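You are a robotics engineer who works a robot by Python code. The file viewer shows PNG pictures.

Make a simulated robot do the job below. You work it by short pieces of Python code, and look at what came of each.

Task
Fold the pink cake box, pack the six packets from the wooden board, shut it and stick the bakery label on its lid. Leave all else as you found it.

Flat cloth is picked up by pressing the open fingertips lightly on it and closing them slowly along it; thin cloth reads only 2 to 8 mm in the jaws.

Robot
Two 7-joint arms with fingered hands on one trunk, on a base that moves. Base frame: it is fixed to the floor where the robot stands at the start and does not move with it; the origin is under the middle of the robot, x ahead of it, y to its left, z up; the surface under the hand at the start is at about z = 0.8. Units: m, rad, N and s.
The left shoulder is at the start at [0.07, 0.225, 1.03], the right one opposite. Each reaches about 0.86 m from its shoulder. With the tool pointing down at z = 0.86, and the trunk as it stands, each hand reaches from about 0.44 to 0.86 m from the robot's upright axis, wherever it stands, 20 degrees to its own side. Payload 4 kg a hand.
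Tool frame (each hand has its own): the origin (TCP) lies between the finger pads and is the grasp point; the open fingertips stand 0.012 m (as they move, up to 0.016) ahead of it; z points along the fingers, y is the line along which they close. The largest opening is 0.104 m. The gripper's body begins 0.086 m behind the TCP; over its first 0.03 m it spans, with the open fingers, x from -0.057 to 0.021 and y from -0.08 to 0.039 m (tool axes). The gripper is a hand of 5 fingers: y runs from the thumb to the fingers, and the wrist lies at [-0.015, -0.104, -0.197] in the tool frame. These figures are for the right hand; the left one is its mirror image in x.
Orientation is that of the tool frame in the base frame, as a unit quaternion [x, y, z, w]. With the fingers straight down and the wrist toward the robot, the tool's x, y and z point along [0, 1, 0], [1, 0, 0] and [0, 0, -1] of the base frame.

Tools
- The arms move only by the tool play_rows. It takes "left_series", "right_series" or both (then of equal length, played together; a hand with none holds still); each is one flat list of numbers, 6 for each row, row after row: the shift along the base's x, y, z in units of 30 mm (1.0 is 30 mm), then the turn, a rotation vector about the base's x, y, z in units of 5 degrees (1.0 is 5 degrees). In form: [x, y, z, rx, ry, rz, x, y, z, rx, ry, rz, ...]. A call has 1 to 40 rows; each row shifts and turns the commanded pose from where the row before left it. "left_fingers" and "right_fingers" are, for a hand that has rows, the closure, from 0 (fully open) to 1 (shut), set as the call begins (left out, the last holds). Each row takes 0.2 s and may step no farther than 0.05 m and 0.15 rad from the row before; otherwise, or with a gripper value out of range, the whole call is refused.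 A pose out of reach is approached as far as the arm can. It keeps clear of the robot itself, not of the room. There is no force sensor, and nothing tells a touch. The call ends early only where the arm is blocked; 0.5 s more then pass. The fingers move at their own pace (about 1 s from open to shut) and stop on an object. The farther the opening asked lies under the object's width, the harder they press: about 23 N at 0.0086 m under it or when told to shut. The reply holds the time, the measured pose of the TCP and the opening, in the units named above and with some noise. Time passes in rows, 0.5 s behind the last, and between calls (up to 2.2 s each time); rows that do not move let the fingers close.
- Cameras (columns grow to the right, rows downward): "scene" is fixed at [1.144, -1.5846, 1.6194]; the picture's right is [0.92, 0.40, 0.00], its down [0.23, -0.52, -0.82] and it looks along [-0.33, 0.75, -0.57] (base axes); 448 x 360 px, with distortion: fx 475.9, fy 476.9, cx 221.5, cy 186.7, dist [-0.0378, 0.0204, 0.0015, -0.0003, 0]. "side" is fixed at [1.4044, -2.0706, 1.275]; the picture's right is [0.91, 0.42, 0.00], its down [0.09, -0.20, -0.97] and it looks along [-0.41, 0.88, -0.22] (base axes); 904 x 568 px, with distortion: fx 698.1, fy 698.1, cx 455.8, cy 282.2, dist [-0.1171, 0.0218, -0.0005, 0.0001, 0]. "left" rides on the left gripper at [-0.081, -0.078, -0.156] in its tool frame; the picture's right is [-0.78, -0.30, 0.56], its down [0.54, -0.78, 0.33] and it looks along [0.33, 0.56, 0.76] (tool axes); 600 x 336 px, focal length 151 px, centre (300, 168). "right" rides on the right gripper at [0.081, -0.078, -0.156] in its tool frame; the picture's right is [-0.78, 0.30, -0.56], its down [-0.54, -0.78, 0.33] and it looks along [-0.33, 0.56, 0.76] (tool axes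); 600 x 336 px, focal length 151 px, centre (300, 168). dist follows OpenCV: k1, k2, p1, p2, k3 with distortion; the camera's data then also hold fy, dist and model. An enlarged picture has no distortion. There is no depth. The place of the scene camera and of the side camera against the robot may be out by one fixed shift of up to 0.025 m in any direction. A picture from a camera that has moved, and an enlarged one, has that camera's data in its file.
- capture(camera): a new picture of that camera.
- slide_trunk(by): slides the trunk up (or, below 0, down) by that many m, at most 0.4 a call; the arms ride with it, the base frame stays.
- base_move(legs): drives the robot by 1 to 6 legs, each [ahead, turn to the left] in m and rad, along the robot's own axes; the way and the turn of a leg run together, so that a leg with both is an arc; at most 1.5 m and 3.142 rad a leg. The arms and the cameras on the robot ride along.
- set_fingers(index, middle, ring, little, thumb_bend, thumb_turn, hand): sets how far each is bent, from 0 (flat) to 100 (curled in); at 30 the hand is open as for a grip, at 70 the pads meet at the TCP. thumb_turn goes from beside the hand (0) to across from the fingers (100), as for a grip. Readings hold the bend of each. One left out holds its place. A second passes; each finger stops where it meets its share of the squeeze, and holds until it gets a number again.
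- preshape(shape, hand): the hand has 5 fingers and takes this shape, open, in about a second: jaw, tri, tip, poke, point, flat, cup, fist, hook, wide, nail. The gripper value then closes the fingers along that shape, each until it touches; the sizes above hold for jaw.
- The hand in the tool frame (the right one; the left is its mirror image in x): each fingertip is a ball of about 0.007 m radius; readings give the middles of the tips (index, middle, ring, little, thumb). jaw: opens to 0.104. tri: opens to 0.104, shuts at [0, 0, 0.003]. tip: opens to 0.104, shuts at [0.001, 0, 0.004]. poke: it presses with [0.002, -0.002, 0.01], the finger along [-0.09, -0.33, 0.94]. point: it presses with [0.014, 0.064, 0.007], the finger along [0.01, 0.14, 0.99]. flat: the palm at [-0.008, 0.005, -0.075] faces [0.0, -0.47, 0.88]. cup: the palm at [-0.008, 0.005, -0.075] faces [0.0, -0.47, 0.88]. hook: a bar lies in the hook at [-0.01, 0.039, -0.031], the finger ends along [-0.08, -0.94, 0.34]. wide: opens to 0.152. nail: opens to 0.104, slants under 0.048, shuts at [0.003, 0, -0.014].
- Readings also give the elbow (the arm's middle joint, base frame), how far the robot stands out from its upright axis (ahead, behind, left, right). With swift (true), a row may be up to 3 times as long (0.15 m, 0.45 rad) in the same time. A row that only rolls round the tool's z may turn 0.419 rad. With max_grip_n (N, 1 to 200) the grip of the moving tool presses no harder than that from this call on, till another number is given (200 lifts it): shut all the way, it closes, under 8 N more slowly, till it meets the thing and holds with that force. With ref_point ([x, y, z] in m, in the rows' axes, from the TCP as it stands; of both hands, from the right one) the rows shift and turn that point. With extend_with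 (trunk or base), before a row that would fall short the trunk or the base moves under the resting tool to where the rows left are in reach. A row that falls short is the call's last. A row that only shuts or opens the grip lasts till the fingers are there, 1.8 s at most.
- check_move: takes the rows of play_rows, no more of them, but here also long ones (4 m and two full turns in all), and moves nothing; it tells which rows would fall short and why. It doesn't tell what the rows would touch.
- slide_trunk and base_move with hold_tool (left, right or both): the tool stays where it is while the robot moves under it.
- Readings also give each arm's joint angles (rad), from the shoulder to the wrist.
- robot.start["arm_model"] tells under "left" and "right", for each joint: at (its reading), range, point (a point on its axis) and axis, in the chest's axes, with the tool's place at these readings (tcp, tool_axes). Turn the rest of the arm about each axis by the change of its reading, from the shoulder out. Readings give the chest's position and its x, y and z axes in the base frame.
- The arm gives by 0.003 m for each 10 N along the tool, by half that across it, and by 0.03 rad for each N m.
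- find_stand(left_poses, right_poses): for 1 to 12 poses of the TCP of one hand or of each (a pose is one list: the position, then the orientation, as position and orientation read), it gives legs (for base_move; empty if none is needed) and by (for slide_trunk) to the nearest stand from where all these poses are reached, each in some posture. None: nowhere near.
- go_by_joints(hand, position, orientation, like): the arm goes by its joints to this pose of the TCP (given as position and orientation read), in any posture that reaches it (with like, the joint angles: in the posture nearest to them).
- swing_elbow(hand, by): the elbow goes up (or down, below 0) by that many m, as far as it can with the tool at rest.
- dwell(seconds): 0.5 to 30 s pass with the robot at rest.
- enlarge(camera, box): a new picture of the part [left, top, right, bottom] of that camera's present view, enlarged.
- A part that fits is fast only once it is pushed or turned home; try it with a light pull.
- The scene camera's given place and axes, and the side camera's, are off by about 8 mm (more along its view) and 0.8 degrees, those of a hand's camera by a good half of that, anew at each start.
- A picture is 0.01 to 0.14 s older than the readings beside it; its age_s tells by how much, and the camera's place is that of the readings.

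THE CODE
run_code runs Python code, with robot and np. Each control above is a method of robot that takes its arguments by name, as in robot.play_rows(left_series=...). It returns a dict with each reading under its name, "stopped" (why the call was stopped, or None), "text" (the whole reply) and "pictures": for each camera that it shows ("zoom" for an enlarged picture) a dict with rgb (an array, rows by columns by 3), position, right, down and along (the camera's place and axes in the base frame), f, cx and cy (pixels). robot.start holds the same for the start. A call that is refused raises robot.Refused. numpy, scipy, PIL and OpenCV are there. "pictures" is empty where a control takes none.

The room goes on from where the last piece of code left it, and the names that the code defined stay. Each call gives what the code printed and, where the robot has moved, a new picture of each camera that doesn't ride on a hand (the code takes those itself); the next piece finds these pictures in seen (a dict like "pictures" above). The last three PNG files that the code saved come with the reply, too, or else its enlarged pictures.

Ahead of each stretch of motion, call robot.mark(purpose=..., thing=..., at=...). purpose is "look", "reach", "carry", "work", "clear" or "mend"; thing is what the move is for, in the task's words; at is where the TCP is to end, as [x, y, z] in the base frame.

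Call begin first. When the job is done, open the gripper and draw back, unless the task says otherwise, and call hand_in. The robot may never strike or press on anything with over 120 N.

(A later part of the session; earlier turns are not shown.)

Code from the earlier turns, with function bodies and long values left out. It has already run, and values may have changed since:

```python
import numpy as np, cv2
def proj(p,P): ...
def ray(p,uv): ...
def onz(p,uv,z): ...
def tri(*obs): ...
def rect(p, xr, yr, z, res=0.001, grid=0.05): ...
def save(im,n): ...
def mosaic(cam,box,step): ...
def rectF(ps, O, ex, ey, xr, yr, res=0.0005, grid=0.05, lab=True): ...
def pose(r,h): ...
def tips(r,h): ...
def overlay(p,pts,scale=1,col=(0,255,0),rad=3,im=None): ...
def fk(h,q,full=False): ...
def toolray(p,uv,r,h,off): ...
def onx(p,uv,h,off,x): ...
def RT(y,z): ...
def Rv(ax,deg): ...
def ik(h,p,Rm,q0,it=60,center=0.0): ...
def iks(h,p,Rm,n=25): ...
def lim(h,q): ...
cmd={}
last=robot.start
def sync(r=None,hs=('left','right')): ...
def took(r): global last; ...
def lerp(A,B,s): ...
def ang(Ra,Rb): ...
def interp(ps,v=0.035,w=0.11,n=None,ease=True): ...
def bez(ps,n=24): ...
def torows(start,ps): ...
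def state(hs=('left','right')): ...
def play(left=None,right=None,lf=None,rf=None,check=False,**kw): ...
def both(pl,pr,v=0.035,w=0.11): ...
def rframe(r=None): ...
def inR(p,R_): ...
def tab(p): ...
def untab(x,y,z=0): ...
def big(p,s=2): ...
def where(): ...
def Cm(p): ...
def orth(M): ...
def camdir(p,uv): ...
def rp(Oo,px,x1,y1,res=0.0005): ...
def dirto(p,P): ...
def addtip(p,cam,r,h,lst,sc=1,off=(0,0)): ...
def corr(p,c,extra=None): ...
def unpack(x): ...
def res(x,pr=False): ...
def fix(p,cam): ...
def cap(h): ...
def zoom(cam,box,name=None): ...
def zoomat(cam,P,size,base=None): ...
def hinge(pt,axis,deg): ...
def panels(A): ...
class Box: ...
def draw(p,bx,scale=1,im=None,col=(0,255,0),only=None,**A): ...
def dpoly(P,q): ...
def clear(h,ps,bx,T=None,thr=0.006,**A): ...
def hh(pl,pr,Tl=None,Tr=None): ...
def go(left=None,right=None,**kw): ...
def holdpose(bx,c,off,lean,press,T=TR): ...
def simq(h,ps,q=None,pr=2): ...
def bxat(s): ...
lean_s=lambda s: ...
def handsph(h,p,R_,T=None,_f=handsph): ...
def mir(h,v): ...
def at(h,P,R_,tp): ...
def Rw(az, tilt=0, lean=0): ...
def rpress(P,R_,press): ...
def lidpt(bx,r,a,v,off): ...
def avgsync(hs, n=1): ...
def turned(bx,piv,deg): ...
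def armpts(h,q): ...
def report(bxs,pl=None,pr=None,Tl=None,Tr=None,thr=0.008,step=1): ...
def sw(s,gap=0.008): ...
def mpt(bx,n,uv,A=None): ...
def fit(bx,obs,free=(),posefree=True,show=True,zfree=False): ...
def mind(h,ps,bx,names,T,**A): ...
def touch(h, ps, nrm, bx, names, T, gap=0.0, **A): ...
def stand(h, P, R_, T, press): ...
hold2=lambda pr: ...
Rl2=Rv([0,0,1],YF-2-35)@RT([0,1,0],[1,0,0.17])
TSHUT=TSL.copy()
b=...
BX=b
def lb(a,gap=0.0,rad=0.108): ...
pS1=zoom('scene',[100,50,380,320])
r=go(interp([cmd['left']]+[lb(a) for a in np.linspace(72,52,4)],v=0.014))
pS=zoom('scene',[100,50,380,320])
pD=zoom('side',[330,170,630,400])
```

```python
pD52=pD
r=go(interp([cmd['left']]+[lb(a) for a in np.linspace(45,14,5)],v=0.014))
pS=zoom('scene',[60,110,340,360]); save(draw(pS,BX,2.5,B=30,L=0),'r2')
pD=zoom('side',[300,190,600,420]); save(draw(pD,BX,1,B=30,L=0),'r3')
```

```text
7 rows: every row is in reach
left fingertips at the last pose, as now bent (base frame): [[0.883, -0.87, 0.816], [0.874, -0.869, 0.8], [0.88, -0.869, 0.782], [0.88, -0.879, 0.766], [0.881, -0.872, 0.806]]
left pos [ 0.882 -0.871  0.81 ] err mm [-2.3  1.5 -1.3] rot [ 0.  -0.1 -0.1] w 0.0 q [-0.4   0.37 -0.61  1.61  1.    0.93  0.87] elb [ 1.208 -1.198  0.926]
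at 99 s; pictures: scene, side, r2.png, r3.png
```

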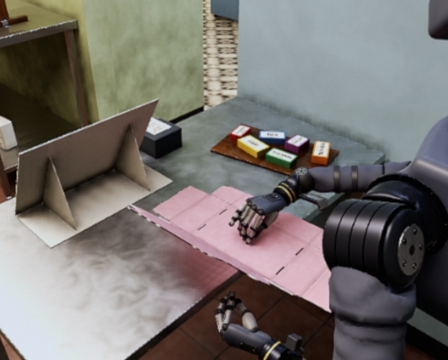

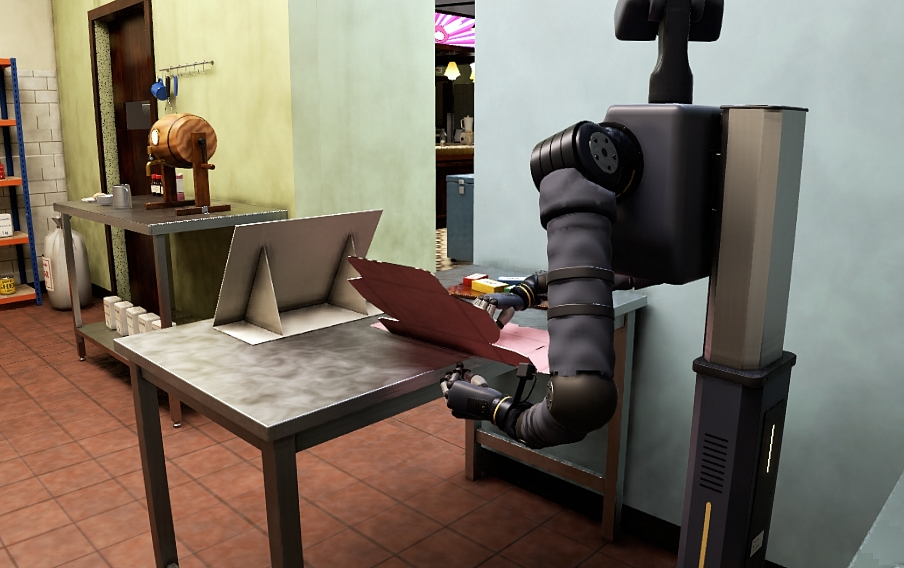

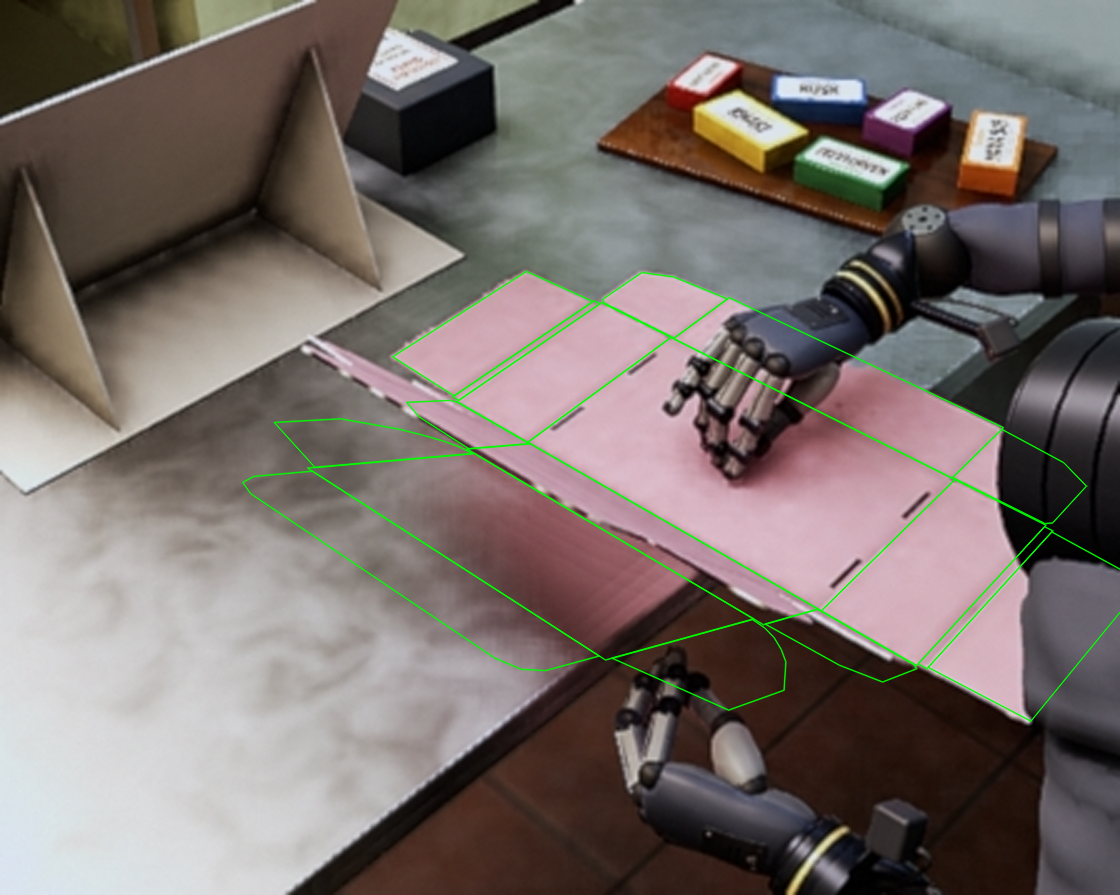

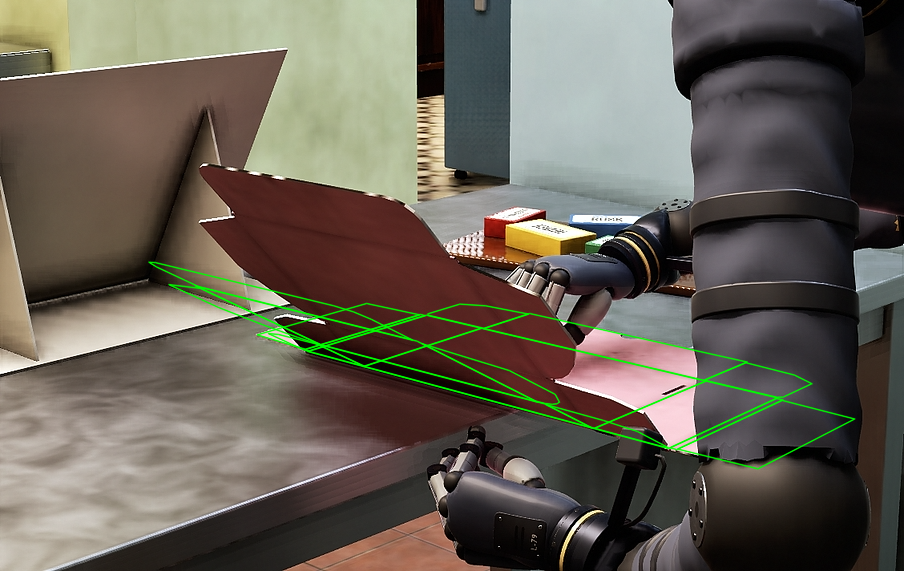

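```python
b=fit(Box(BX.o,BX.yaw,{**BX.A,'B':47,'L':0}),[(pS,2.5,(391,357),'I2',(.078,-.285)),(pS,2.5,(526,271),'I2',(-.078,-.285)),(pS,2.5,(915,505),'base',(-.0446,.1266)),(pS,2.5,(845,573),'base',(.0446,.1266)),(pS,2.5,(304,347),'W2',(.294,-.188)),
 (pD,1,(199,220),'W2',(.294,-.188)),(pD,1,(229,213),'L',(.3245,-.1225)),(pD,1,(449,257),'L',(.3245,.1225)),(pD,1,(275,318),'eB2',(.1405,-.209)),(pD,1,(541,296),'W1',(.294,.188)),(pD,1,(576,345),'W1',(.231,.188))],('B','L'))
save(draw(pD,b,1.3),'r1')
```

```text
box [ 1.014 -0.349] yaw -86.7 {'B': 47.0, 'L': -0.7} res [0.3 1.  0.9 0.8 5.5 3.  1.  2.9 0.7 1.2 1.3]
at 99 s; pictures: r1.png
```

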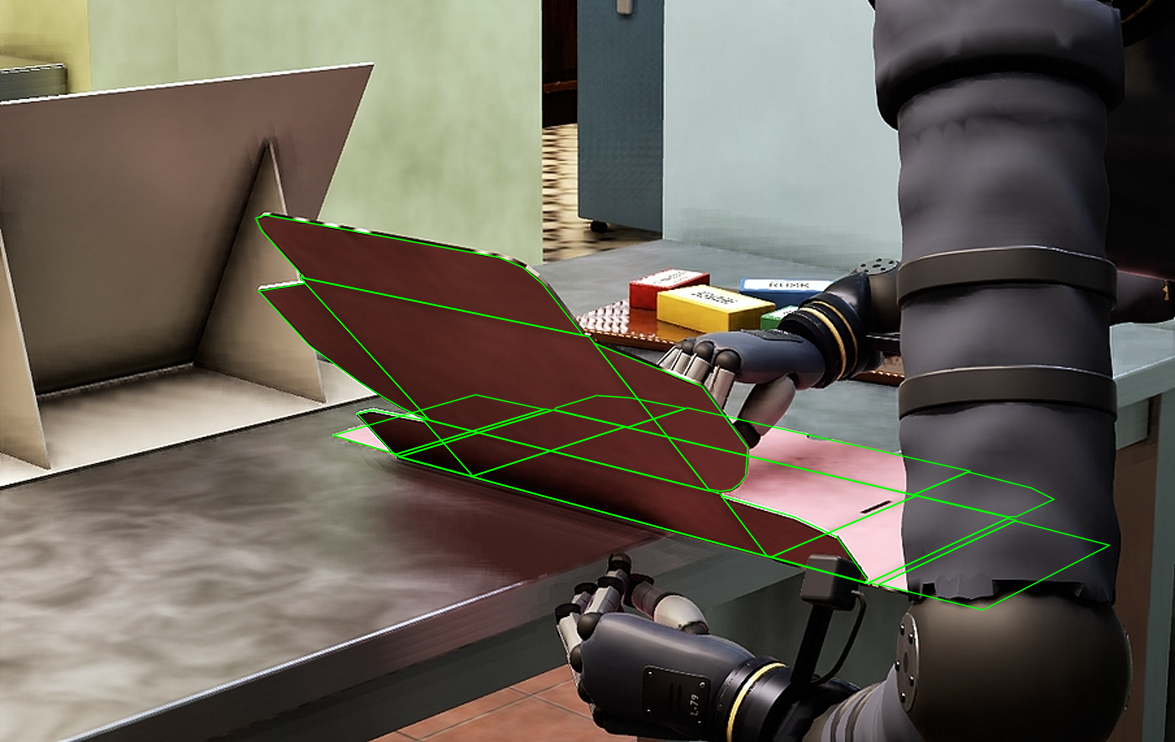

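```python
BX=b; BX.A['L']=0
TSR=np.array(last['right_fingertips'])
def Rb(bx,az,tilt=0,lean=0):
    # fingers down; wrist toward box direction az (0 = +u, 90 = +v)
    y=bx.R@Rv([0,0,1],az+180)@[1,0,0]; return RT(y,[0,0,-1])@Rv([1,0,0],-tilt)@Rv([0,1,0],lean)
Rr3=Rb(BX,158,38); hold3=lambda pr,d=(0,0): stand('right',BX.W([-0.135+d[0],-0.02+d[1],0]),Rr3,TSR,pr)
def lb2(a,gap=0.0):
    tilt=np.interp(a,[47,90,175],[60,55,10]); R_=Rb(BX,14,tilt); rad=np.interp(a,[47,60,90,175],[0.085,0.076,0.066,0.06])
    n=BX.R@np.array([np.sin(np.radians(a)),0,-np.cos(np.radians(a))])
    if a<90:
        n=BX.R@np.array([1.,0,0]); P=BX.W([0.085+0.066/np.tan(np.radians(a)),-0.03,0.066])
    else: P=lidpt(BX,rad,a,-0.03,0)
    return touch('left',at('left',P,R_,TSHUT[1]),n,BX,['B','L'],TSHUT,gap+0.001*(a>90),B=a,L=0)
for a in (47,60,75,90,110,130,143,160,177): print(a,BX.loc(lb2(a)[0]),clear('left',lb2(a),BX,TSHUT,0.004,B=a,L=0),{k:v for k,v in clear('right',hold3(0),BX,TSR,0.02,B=a,L=6).items() if k[0] in 'BLTW'})
li=lb2(47,0.015); c0=cmd['left']
A1=interp(bez([c0,(c0[0]+BX.R@[0.05,0.01,0.09],lerp(c0,li,0.5)[1]),(li[0]+BX.R@[0.07,0.04,0.02],li[1]),li]))
r0=cmd['right']; B1=interp(bez([r0,(r0[0]+[0,0,0.05],r0[1]),hold3(-0.04),hold3(-0.004)]),n=len(A1)-3)+interp([hold3(-0.004),hold3(0.006)],n=3,ease=False)
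report(BX,A1,B1,TSHUT,TSR,thr=0.012,step=2)
A2=interp([li]+[lb2(a) for a in np.linspace(47,143,17)],v=0.014); r=play(A1+A2,B1,check=True)
```

```text
47 [ 0.187 -0.017  0.065] {'L:f1': 0} {}
60 [ 0.147 -0.017  0.065] {'L:f1': 0} {}
75 [ 0.118 -0.017  0.065] {'B:f0tip': 0, 'L:f1tip': 2, 'L:f0tip': 1, 'L:f1': 1} {}
90 [ 0.1   -0.017  0.066] {'B:f0tip': 0} {}
110 [ 0.078 -0.017  0.066] {'B:f0tip': 1} {}
130 [ 0.056 -0.017  0.059] {'B:f0tip': 1} {}
143 [ 0.044 -0.017  0.05 ] {'B:f0tip': 1} {}
160 [ 0.032 -0.017  0.034] {'B:f0tip': 1} {'L:f3tip': 2, 'L:f0': -5, 'L:f2': -2, 'L:f3': -4, 'L:f1': -7, 'T:f3tip': 6, 'T:palm': -15, 'T:th': -2, 'T:f0': -5, 'T:f2': -8, 'T:f3': -8, 'T:wrist': 10, 'T:f1': -6}
177 [ 0.025 -0.018  0.016] {'B:f1tip': 3, 'B:f0tip': 1} {'L:thtip': 5, 'L:f1tip': 4, 'L:th': 17, 'L:f2tip': 6, 'L:f0tip': 4, 'T:thtip': 12, 'T:f1tip': 13, 'T:th': 17, 'T:f2tip': 8}
0 LR 178  l(lim 0.75)  r(lim 0.77) base:thtip=2 base:f1tip=1 base:f2tip=3 base:f0tip=1 table:f1tip=3
2 LR 203  l(lim 0.78)  r(lim 0.84) 
4 LR 232  l(lim 0.82)  r(lim 0.88) 
6 LR 262  l(lim 0.88)  r(lim 0.90) 
8 LR 291  l(lim 0.91)  r(lim 0.92) 
10 LR 319  l(lim 0.94)  r(lim 0.91) 
12 LR 344  l(lim 0.95)  r(lim 0.87) 
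14 LR 362  l(lim 0.94)  r(lim 0.83) F:thtip=11 F:f1tip=9 F:f2tip=11 F:f0tip=10 table:f1tip=12
16 LR 354  l(lim 0.94)  r(lim 0.81) F:thtip=2 F:f1tip=0 F:f2tip=2 F:f0tip=1 table:f1tip=3
18 LR 322  l(lim 0.97)  r(lim 0.79) F:thtip=-5 F:f1tip=-6 F:th=6 F:f2tip=-4 F:f0tip=-5 table:f1tip=-4
33 rows: every row is in reach
left fingertips at the last pose, as now bent (base frame): [[0.818, -0.701, 0.847], [0.801, -0.692, 0.848], [0.785, -0.697, 0.85], [0.77, -0.699, 0.862], [0.809, -0.699, 0.849]]
right fingertips at the last pose, as now bent (base frame): [[0.866, -0.536, 0.804], [0.854, -0.522, 0.803], [0.843, -0.509, 0.805], [0.816, -0.52, 0.84], [0.864, -0.525, 0.804]]
at 101 s; pictures: scene, side
```

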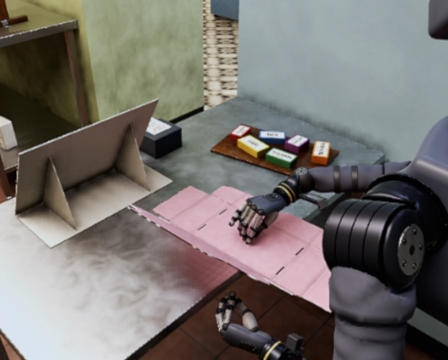

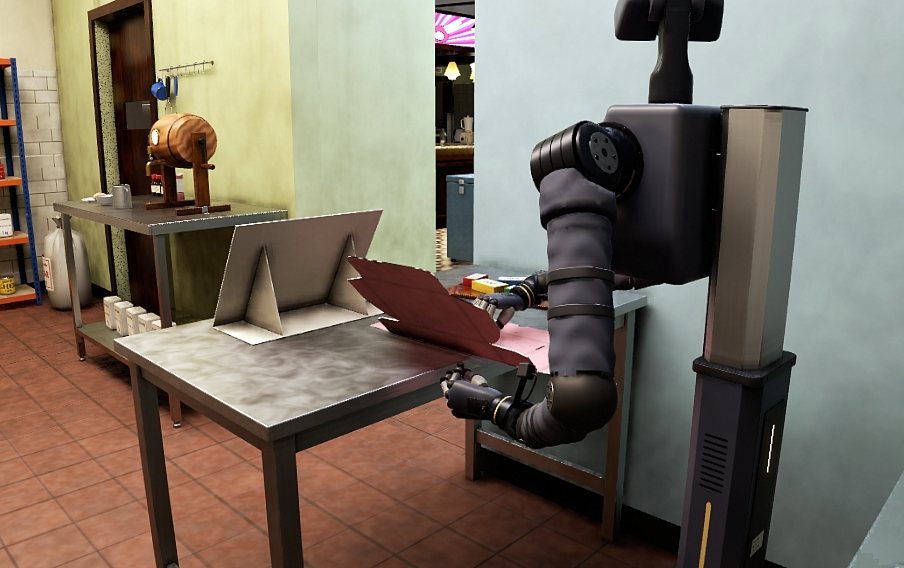

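```python
robot.mark(purpose='reach',thing='back wall of the pink cake box',at=list(li[0]))
r=go(A1,B1)
robot.mark(purpose='work',thing='back wall of the pink cake box',at=list(lb2(177)[0]))
r=go(A2); state(['right']); print(BX.loc(tips(r,'left')),BX.loc(tips(r,'right')))
pS=zoom('scene',[130,100,390,320]); save(draw(pS,BX,2.5,B=143,L=0),'r1')
pD=zoom('side',[350,220,620,400]); save(draw(pD,BX,1.3,B=143,L=0),'r2')
```

```text
19 rows: every row is in reach
left fingertips at the last pose, as now bent (base frame): [[0.773, -0.857, 0.862], [0.756, -0.849, 0.868], [0.74, -0.855, 0.867], [0.725, -0.864, 0.875], [0.764, -0.856, 0.865]]
right fingertips at the last pose, as now bent (base frame): [[0.866, -0.536, 0.804], [0.854, -0.522, 0.803], [0.843, -0.509, 0.805], [0.816, -0.52, 0.84], [0.864, -0.525, 0.804]]
left pos [ 0.769 -0.857  0.864] err mm [-0.7  0.7 -2.9] rot [-0.2  0.1 -0.1] w 0.0 q [ 0.42  0.85 -0.88  1.3  -0.15  1.05  0.97] elb [ 0.965 -1.242  1.017]
right pos [ 0.865 -0.525  0.812] err mm [0.6 1.  6. ] rot [-0.6  0.4  0.3] w 0.0002 q [ 0.46  0.7  -0.7   1.22  2.3  -1.   -1.73] elb [ 1.267 -0.403  0.995]
14 rows: every row is in reach
left fingertips at the last pose, as now bent (base frame): [[0.819, -0.701, 0.847], [0.802, -0.691, 0.847], [0.785, -0.696, 0.851], [0.77, -0.699, 0.862], [0.809, -0.699, 0.849]]
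left pos [ 0.813 -0.7    0.851] err mm [-1.4  0.3 -0.3] rot [-0.1  0.1  0.4] w 0.0 q [ 1.18  0.7  -1.78  1.64 -0.56  0.16  1.69] elb [ 0.852 -1.153  1.119]
right pos [ 0.865 -0.525  0.811] err mm [0.7 0.8 5.6] rot [-0.4  0.5  0.2] w 0.0002 q [ 0.46  0.7  -0.7   1.22  2.3  -1.   -1.73] elb [ 1.267 -0.403  0.995]
[[ 0.044 -0.013  0.047]
 [ 0.04  -0.031  0.047]
 [ 0.049 -0.046  0.051]
 [ 0.056 -0.06   0.063]
 [ 0.046 -0.022  0.048]] [[-0.134 -0.012  0.007]
 [-0.139 -0.029  0.008]
 [-0.148 -0.042  0.009]
 [-0.133 -0.064  0.043]
 [-0.137 -0.019  0.013]]
at 109 s; pictures: scene, side, r1.png, r2.png
```

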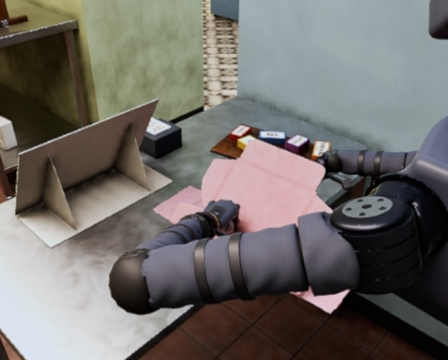

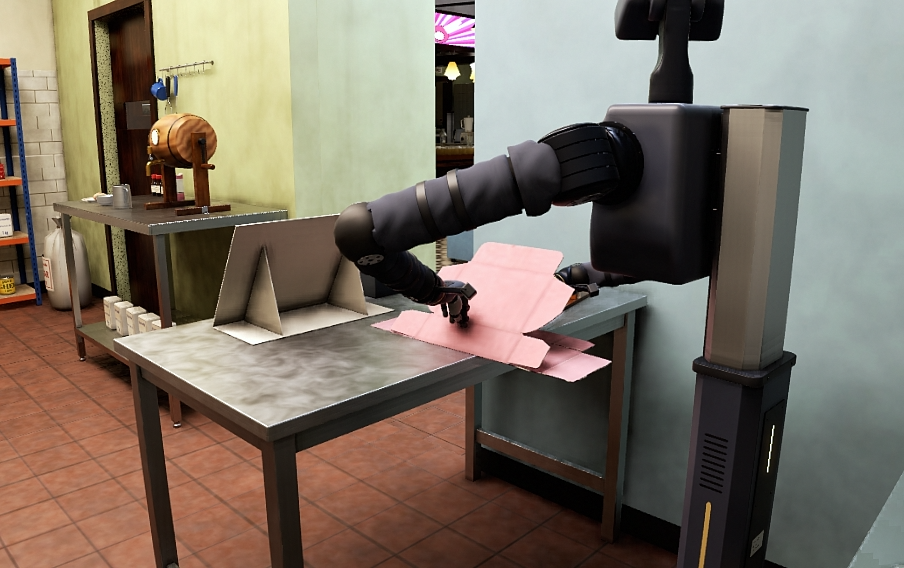

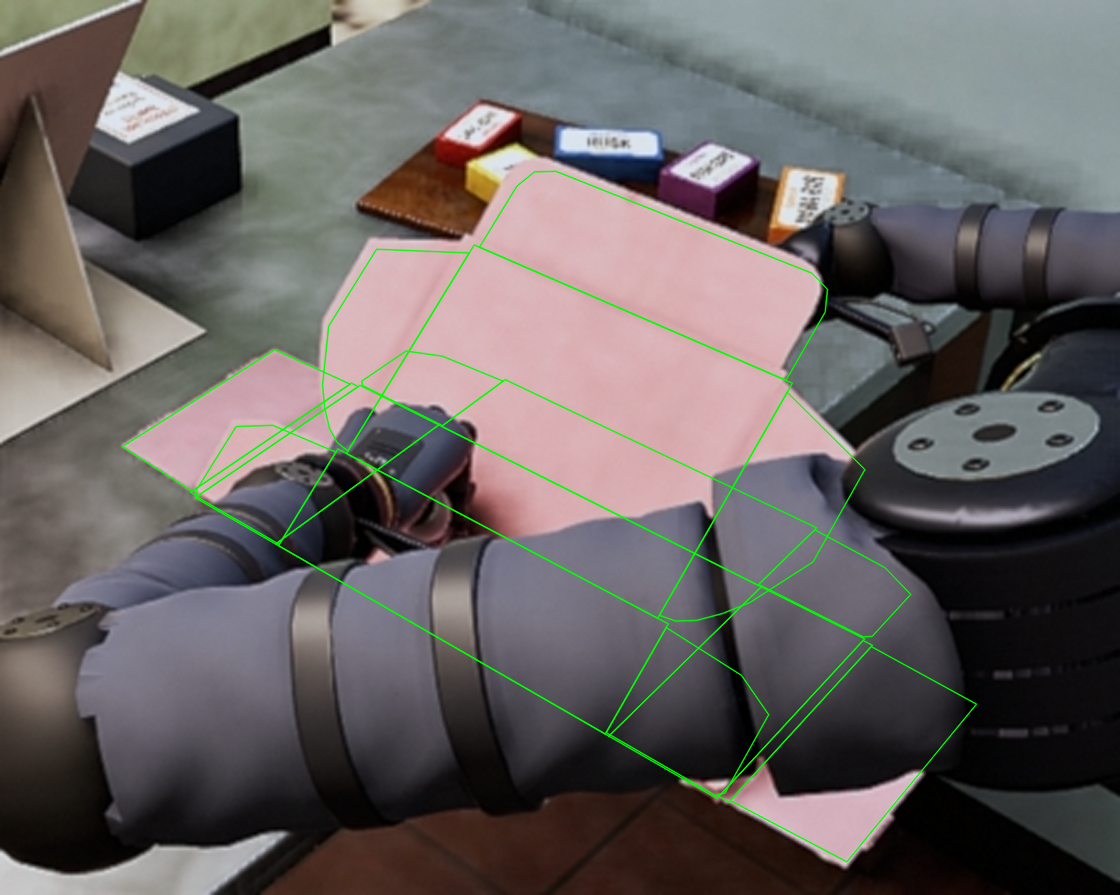

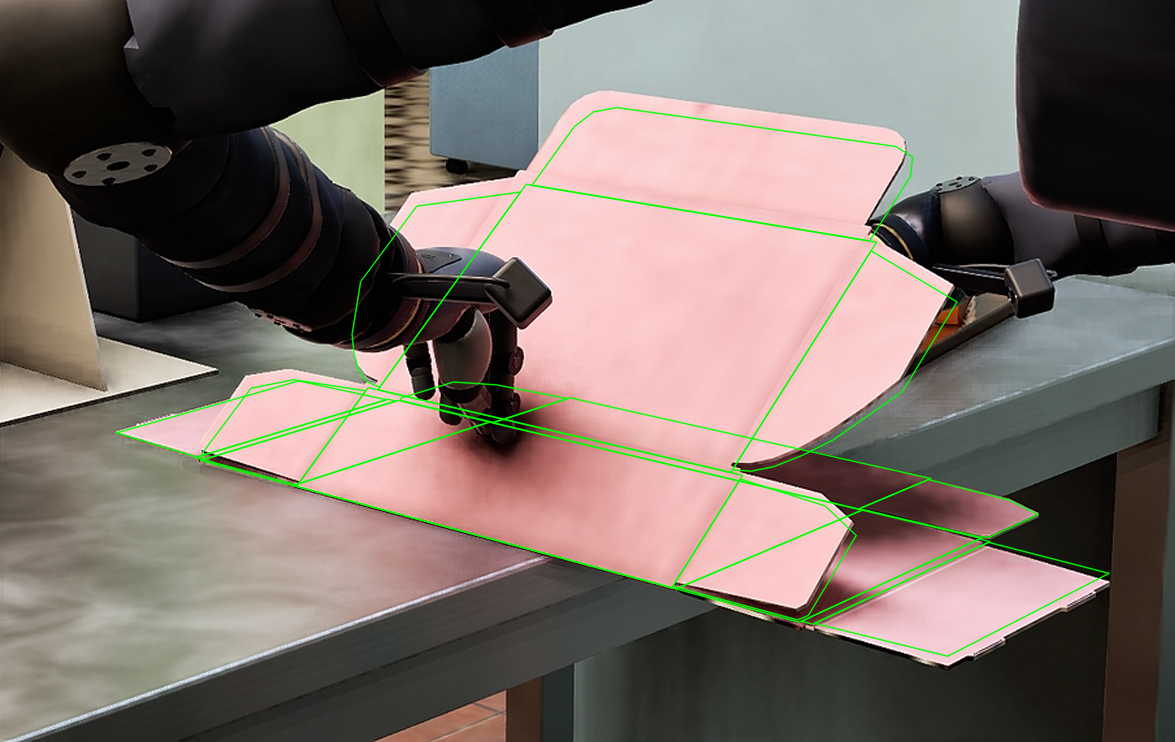

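```python
rout=hold3(-0.02,(-0.125,0.05))
B1=interp([cmd['right'],hold3(-0.012,(-0.005,0)),rout],v=0.03)
A1=interp([cmd['left'],lb2(149,0.001)],n=2,ease=False)
A1=A1+[A1[-1]]*(len(B1)-3)+interp([A1[-1],lb2(156,0.002),lb2(162,0.002)],n=3,ease=False)
print(clear('right',rout,BX,TSR,0.02,B=178))
r=go(A1,B1); print(BX.loc(tips(r,'left')))
pD=zoom('side',[350,220,620,400]); save(draw(pD,BX,1.3,B=162,L=0),'r2')
```

```text
{}
8 rows: every row is in reach
left fingertips at the last pose, as now bent (base frame): [[0.822, -0.69, 0.831], [0.805, -0.681, 0.831], [0.788, -0.685, 0.835], [0.773, -0.685, 0.847], [0.812, -0.687, 0.833]]
right fingertips at the last pose, as now bent (base frame): [[0.951, -0.424, 0.829], [0.935, -0.415, 0.829], [0.926, -0.403, 0.831], [0.899, -0.411, 0.864], [0.944, -0.42, 0.835]]
left pos [ 0.816 -0.689  0.834] err mm [-1.2 -0.2 -2. ] rot [0.1 0.1 0.3] w 0.0 q [ 1.45  0.54 -2.13  1.62 -0.49  0.05  1.86] elb [ 0.826 -1.098  1.173]
right pos [ 0.946 -0.42   0.831] err mm [-0.3 -0.2 -0.6] rot [-0.4 -0.1  0.2] w 0.0002 q [ 0.37  0.92 -0.59  1.18  2.45 -1.22 -1.82] elb [ 1.323 -0.368  1.031]
[[ 0.033 -0.013  0.03 ]
 [ 0.027 -0.032  0.028]
 [ 0.036 -0.047  0.033]
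 [ 0.042 -0.06   0.046]
 [ 0.032 -0.023  0.032]]
at 114 s; pictures: scene, side, r2.png
```

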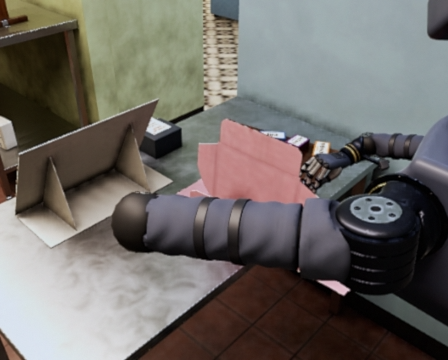

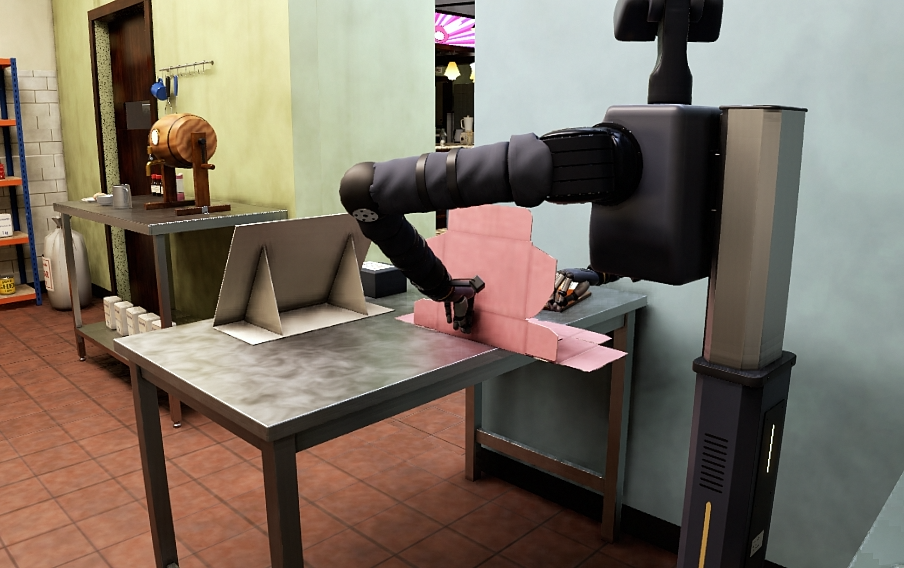

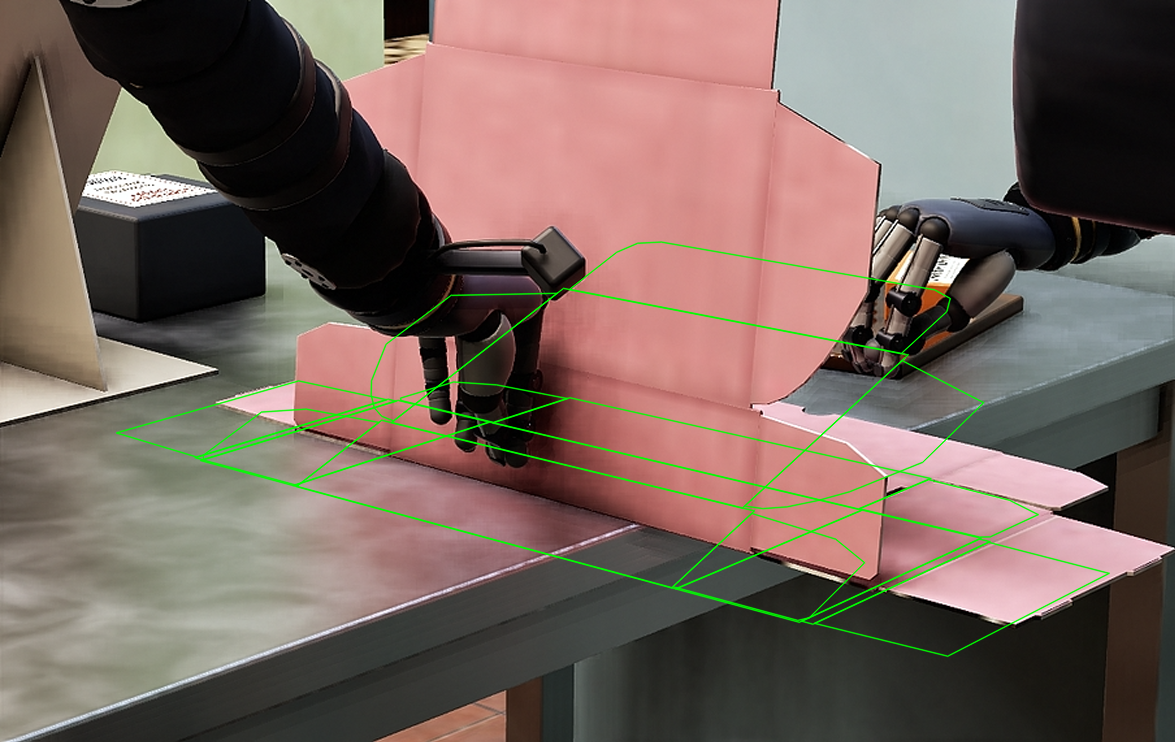

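```python
pS=zoom('scene',[140,100,380,310]); save(big(pS,2.5),'r1')
b=fit(Box(BX.W([-0.07,0,0]),BX.yaw,{'B':92,'L':0}),[(pD,1.3,(215,403),'I2',(.078,-.285)),(pD,1.3,(297,336),'eB2',(.1405,-.209)),(pD,1.3,(887,476),'eB1',(.1405,.209)),(pD,1.3,(881,163),'W1',(.294,.188)),(pD,1.3,(779,91),'L',(.3245,.1225)),(pD,1.3,(427,42),'L',(.3245,-.1225)),(pD,1.3,(753,549),'base',(.085,.131)),(pD,1.3,(1107,486),'eF1',(-.1405,.209)),(pD,1.3,(1010,622),'I1',(.078,.285))],('B','L'))
save(draw(pS,b,2.5),'r1'); print(clear('left',pose(last,'left'),b,None,0.02),clear('right',pose(last,'right'),b,None,0.03))
p=cap('left'); save(draw(p,b,2),'r2'); p=cap('right'); save(draw(p,b,2),'r3')
```

```text
box [ 1.009 -0.272] yaw -88.3 {'B': 95.1, 'L': 1.4} res [0.4 0.7 0.5 1.5 0.4 0.3 1.2 0.5 4. ]
{'B:thtip': 19, 'B:f1tip': 8, 'B:f2tip': 17, 'B:f0': 17, 'B:f2': 12, 'B:f0tip': 18, 'B:f1': 3, 'L:f0': 16, 'L:f2': 12, 'L:f1': 3} {'F:f0tip': 29, 'table:f0tip': 22}
at 119 s; pictures: r1.png, r2.png, r3.png
```

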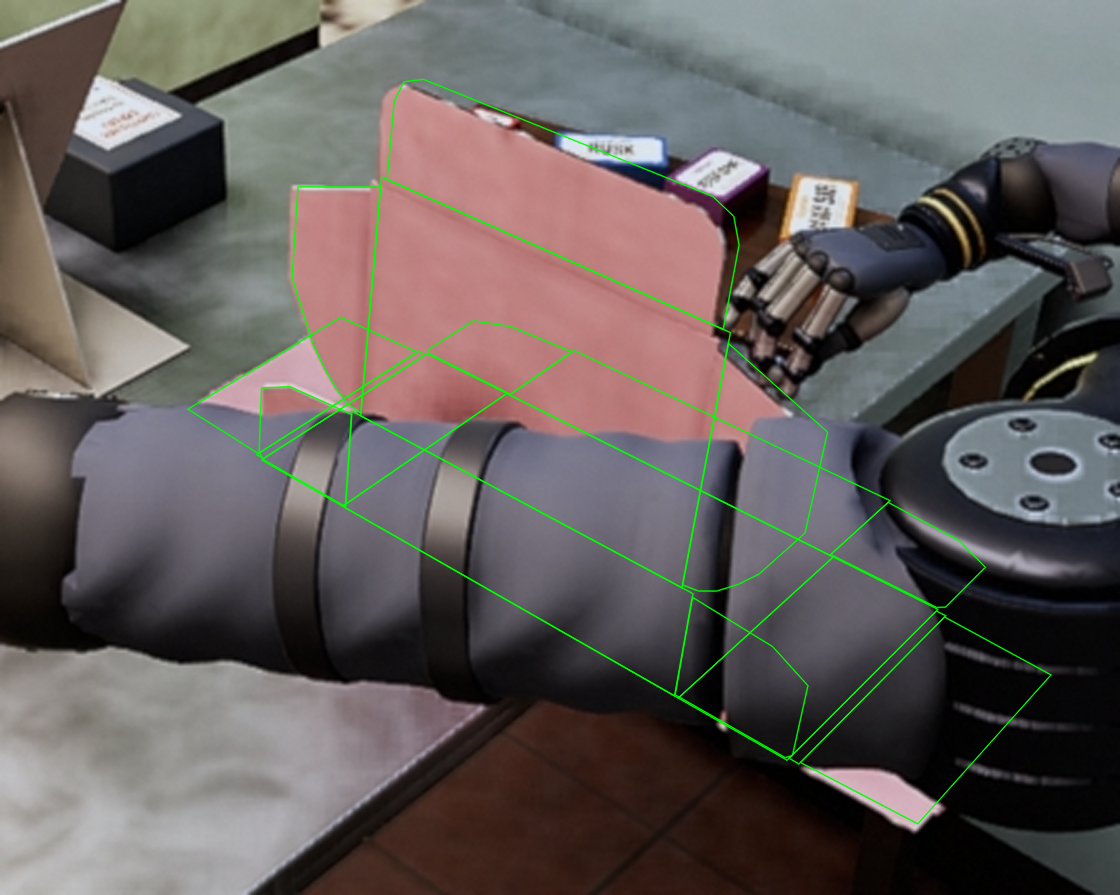

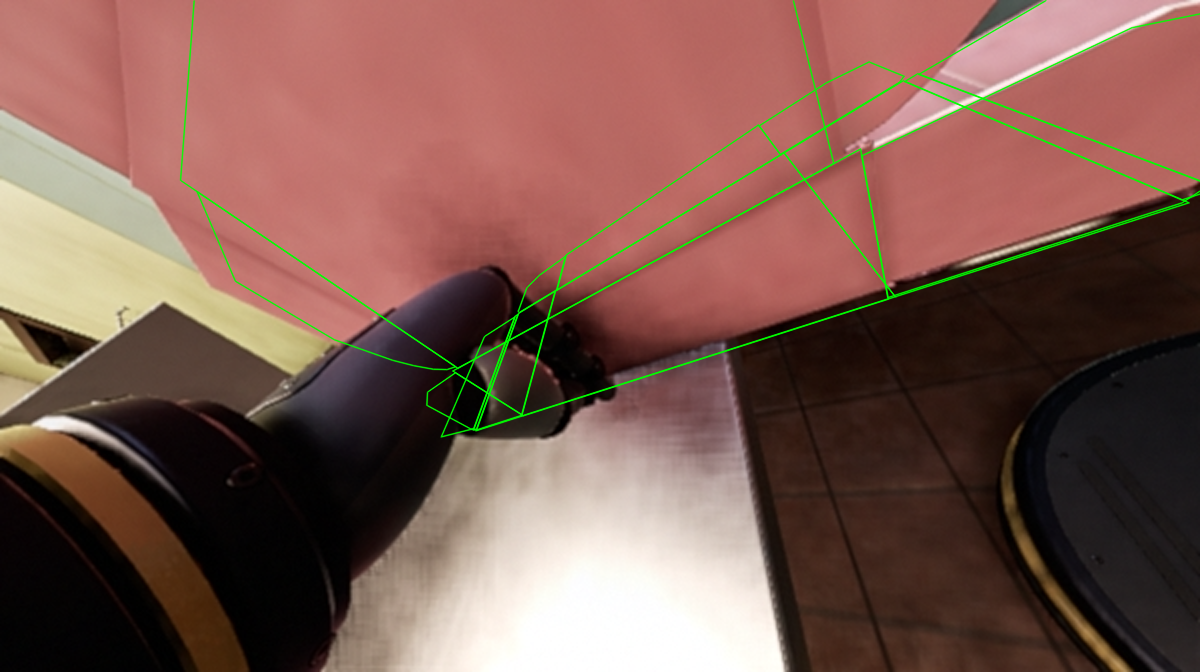

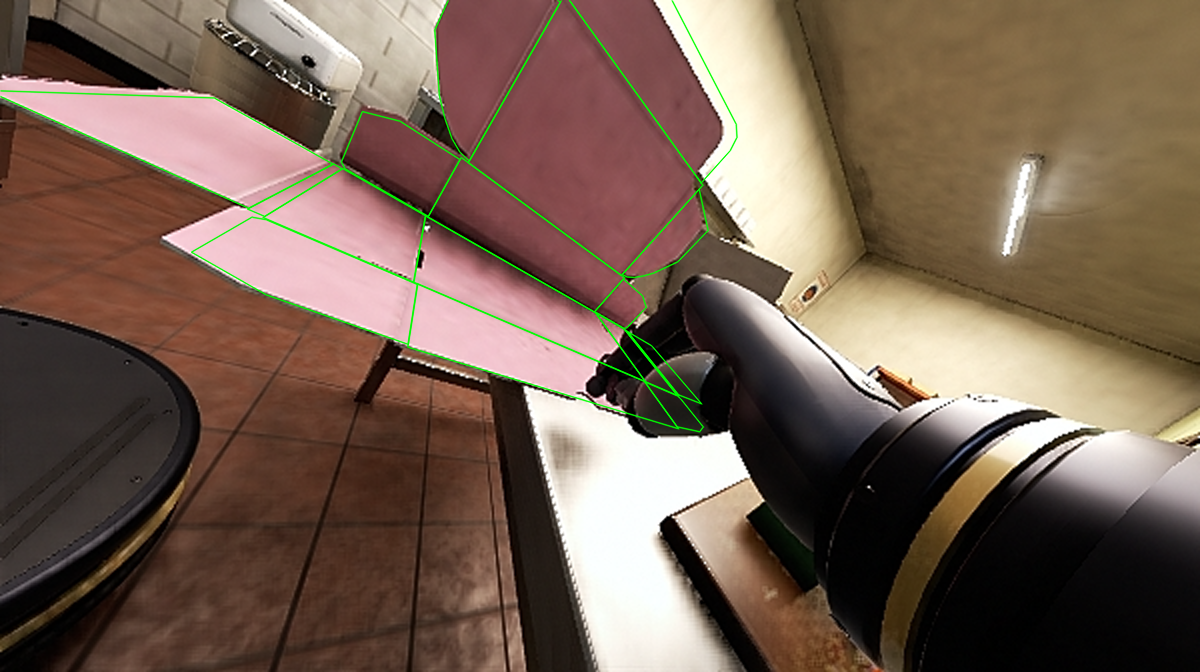

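```python
BX=b
robot.mark(purpose='clear',thing='back wall of the pink cake box',at=list(cmd['left'][0]+BX.R@[0.08,0.0,0.02]))
tgt=(cmd['left'][0]+BX.R@[0.085,0.0,0.02],Rb(BX,20,35))
r=go(interp([cmd['left'],tgt],v=0.015))
pD=zoom('side',[370,190,640,400]); save(draw(pD,BX,1.3,B=80,L=0),'r2'); print(r['t'])
```

```text
7 rows: every row is in reach
left fingertips at the last pose, as now bent (base frame): [[0.798, -0.771, 0.851], [0.779, -0.76, 0.853], [0.764, -0.77, 0.855], [0.748, -0.773, 0.867], [0.788, -0.766, 0.856]]
left pos [ 0.791 -0.769  0.854] err mm [-0.5  0.6 -1.8] rot [0.2 0.  0.2] w 0.0 q [ 0.81  0.9  -1.37  1.67 -0.46  0.32  1.4 ] elb [ 0.907 -1.229  1.071]
120.8
at 121 s; pictures: scene, side, r2.png
```

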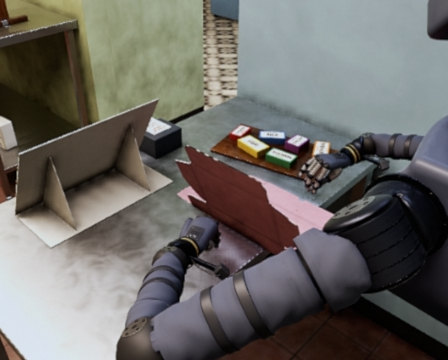

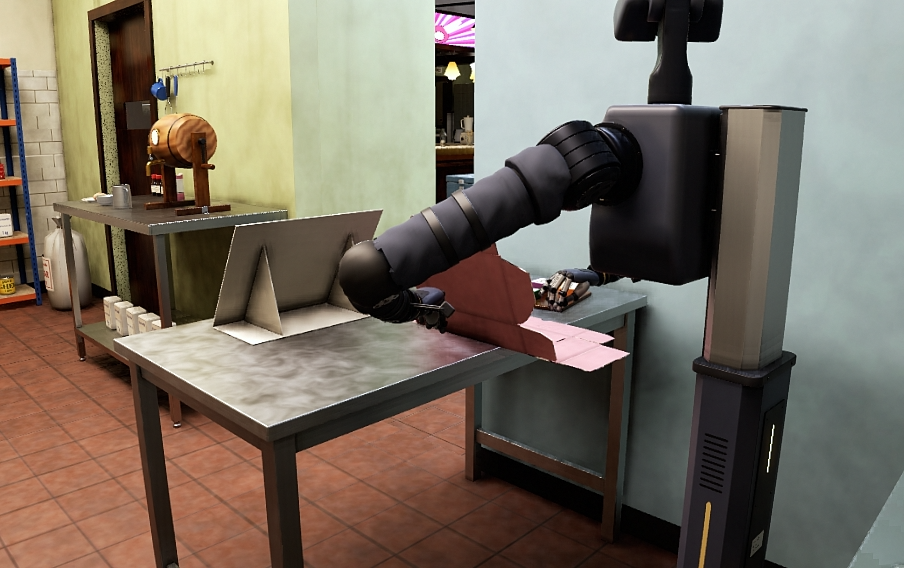

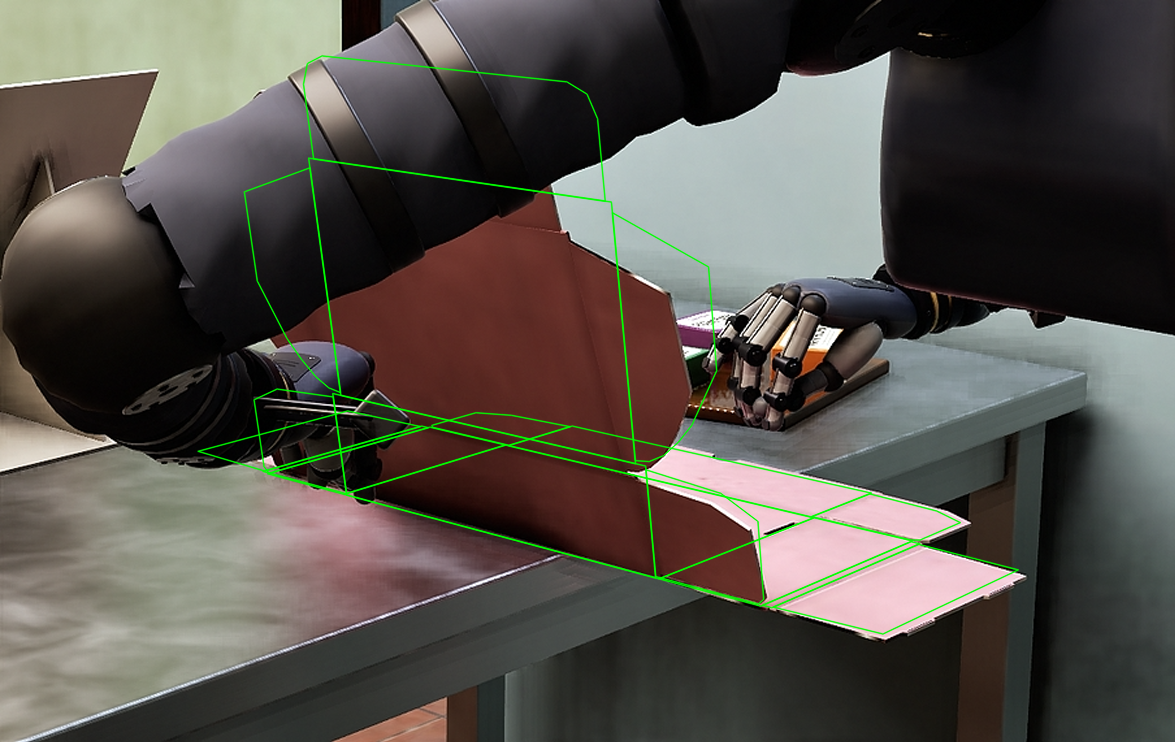

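```python
pD2=zoom('side',[370,190,640,400]); print(np.abs(pD2['rgb'].astype(int)-pD['rgb']).mean())
b=fit(Box(BX.o,BX.yaw,{'B':68,'L':0}),[(pD,1.3,(751,532),'eB1',(.1405,.209)),(pD,1.3,(671,294),'W1',(.294,.188)),(pD,1.3,(568,232),'L',(.3245,.1225)),(pD,1.3,(691,389),'W1',(.231,.188)),(pD,1.3,(970,522),'eF1',(-.1405,.209)),(pD,1.3,(659,577),'base',(.085,.131))],('B','L'))
save(draw(pD2,b,1.3),'r1'); print(clear('left',pose(last,'left'),b,None,0.03))
```

```text
1.9606477535142508
box [ 1.012 -0.267] yaw -89.4 {'B': 68.4, 'L': 1.4} res [1.3 0.3 0.7 1.  1.1 1.8]
{}
at 122 s; pictures: r1.png
```

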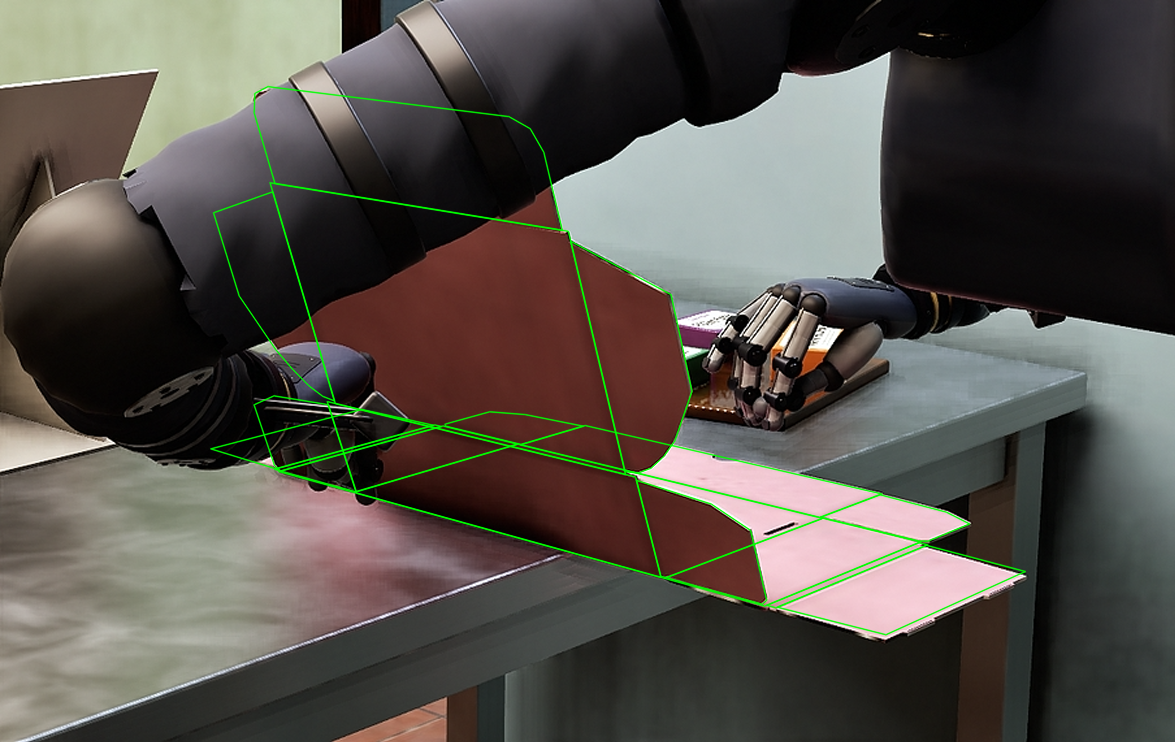

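```python
BX=b
robot.mark(purpose='reach',thing='front wall of the pink cake box',at=list(BX.W([-0.2,0.04,0.02])))
Rf=Rb(BX,150,14)
t1=(BX.W([-0.235,0.035,0.085]),Rf)
r=go(None,interp([cmd['right'],(cmd['right'][0]+[0,0,0.04],lerp(cmd['right'],t1,0.4)[1]),t1]))
r=took(robot.preshape(shape='flat',hand='right')); print(r['right_bend'],np.array(r['right_fingertips']))
p=zoomat('scene',cmd['right'][0]+[0,0,0.06],0.4); save(overlay(p,tips(r,'right'),2),'r1')
```

```text
6 rows: every row is in reach
right fingertips at the last pose, as now bent (base frame): [[0.979, -0.377, 0.884], [0.965, -0.366, 0.883], [0.956, -0.355, 0.887], [0.924, -0.362, 0.906], [0.969, -0.375, 0.891]]
right pos [ 0.977 -0.371  0.886] err mm [ 1.   2.  -0.9] rot [-0.4  0.  -0.2] w 0.0002 q [ 0.42  1.27 -0.67  1.6   2.15 -0.9  -1.28] elb [ 1.374 -0.331  1.125]
[2.0, 2.0, 4.0, 6.0, 32.0, 16.0] [[ 0.011  0.095 -0.023]
 [-0.011  0.103 -0.015]
 [-0.033  0.094 -0.019]
 [-0.054  0.073 -0.032]
 [ 0.044  0.054 -0.045]]
at 125 s; pictures: scene, side, r1.png
```

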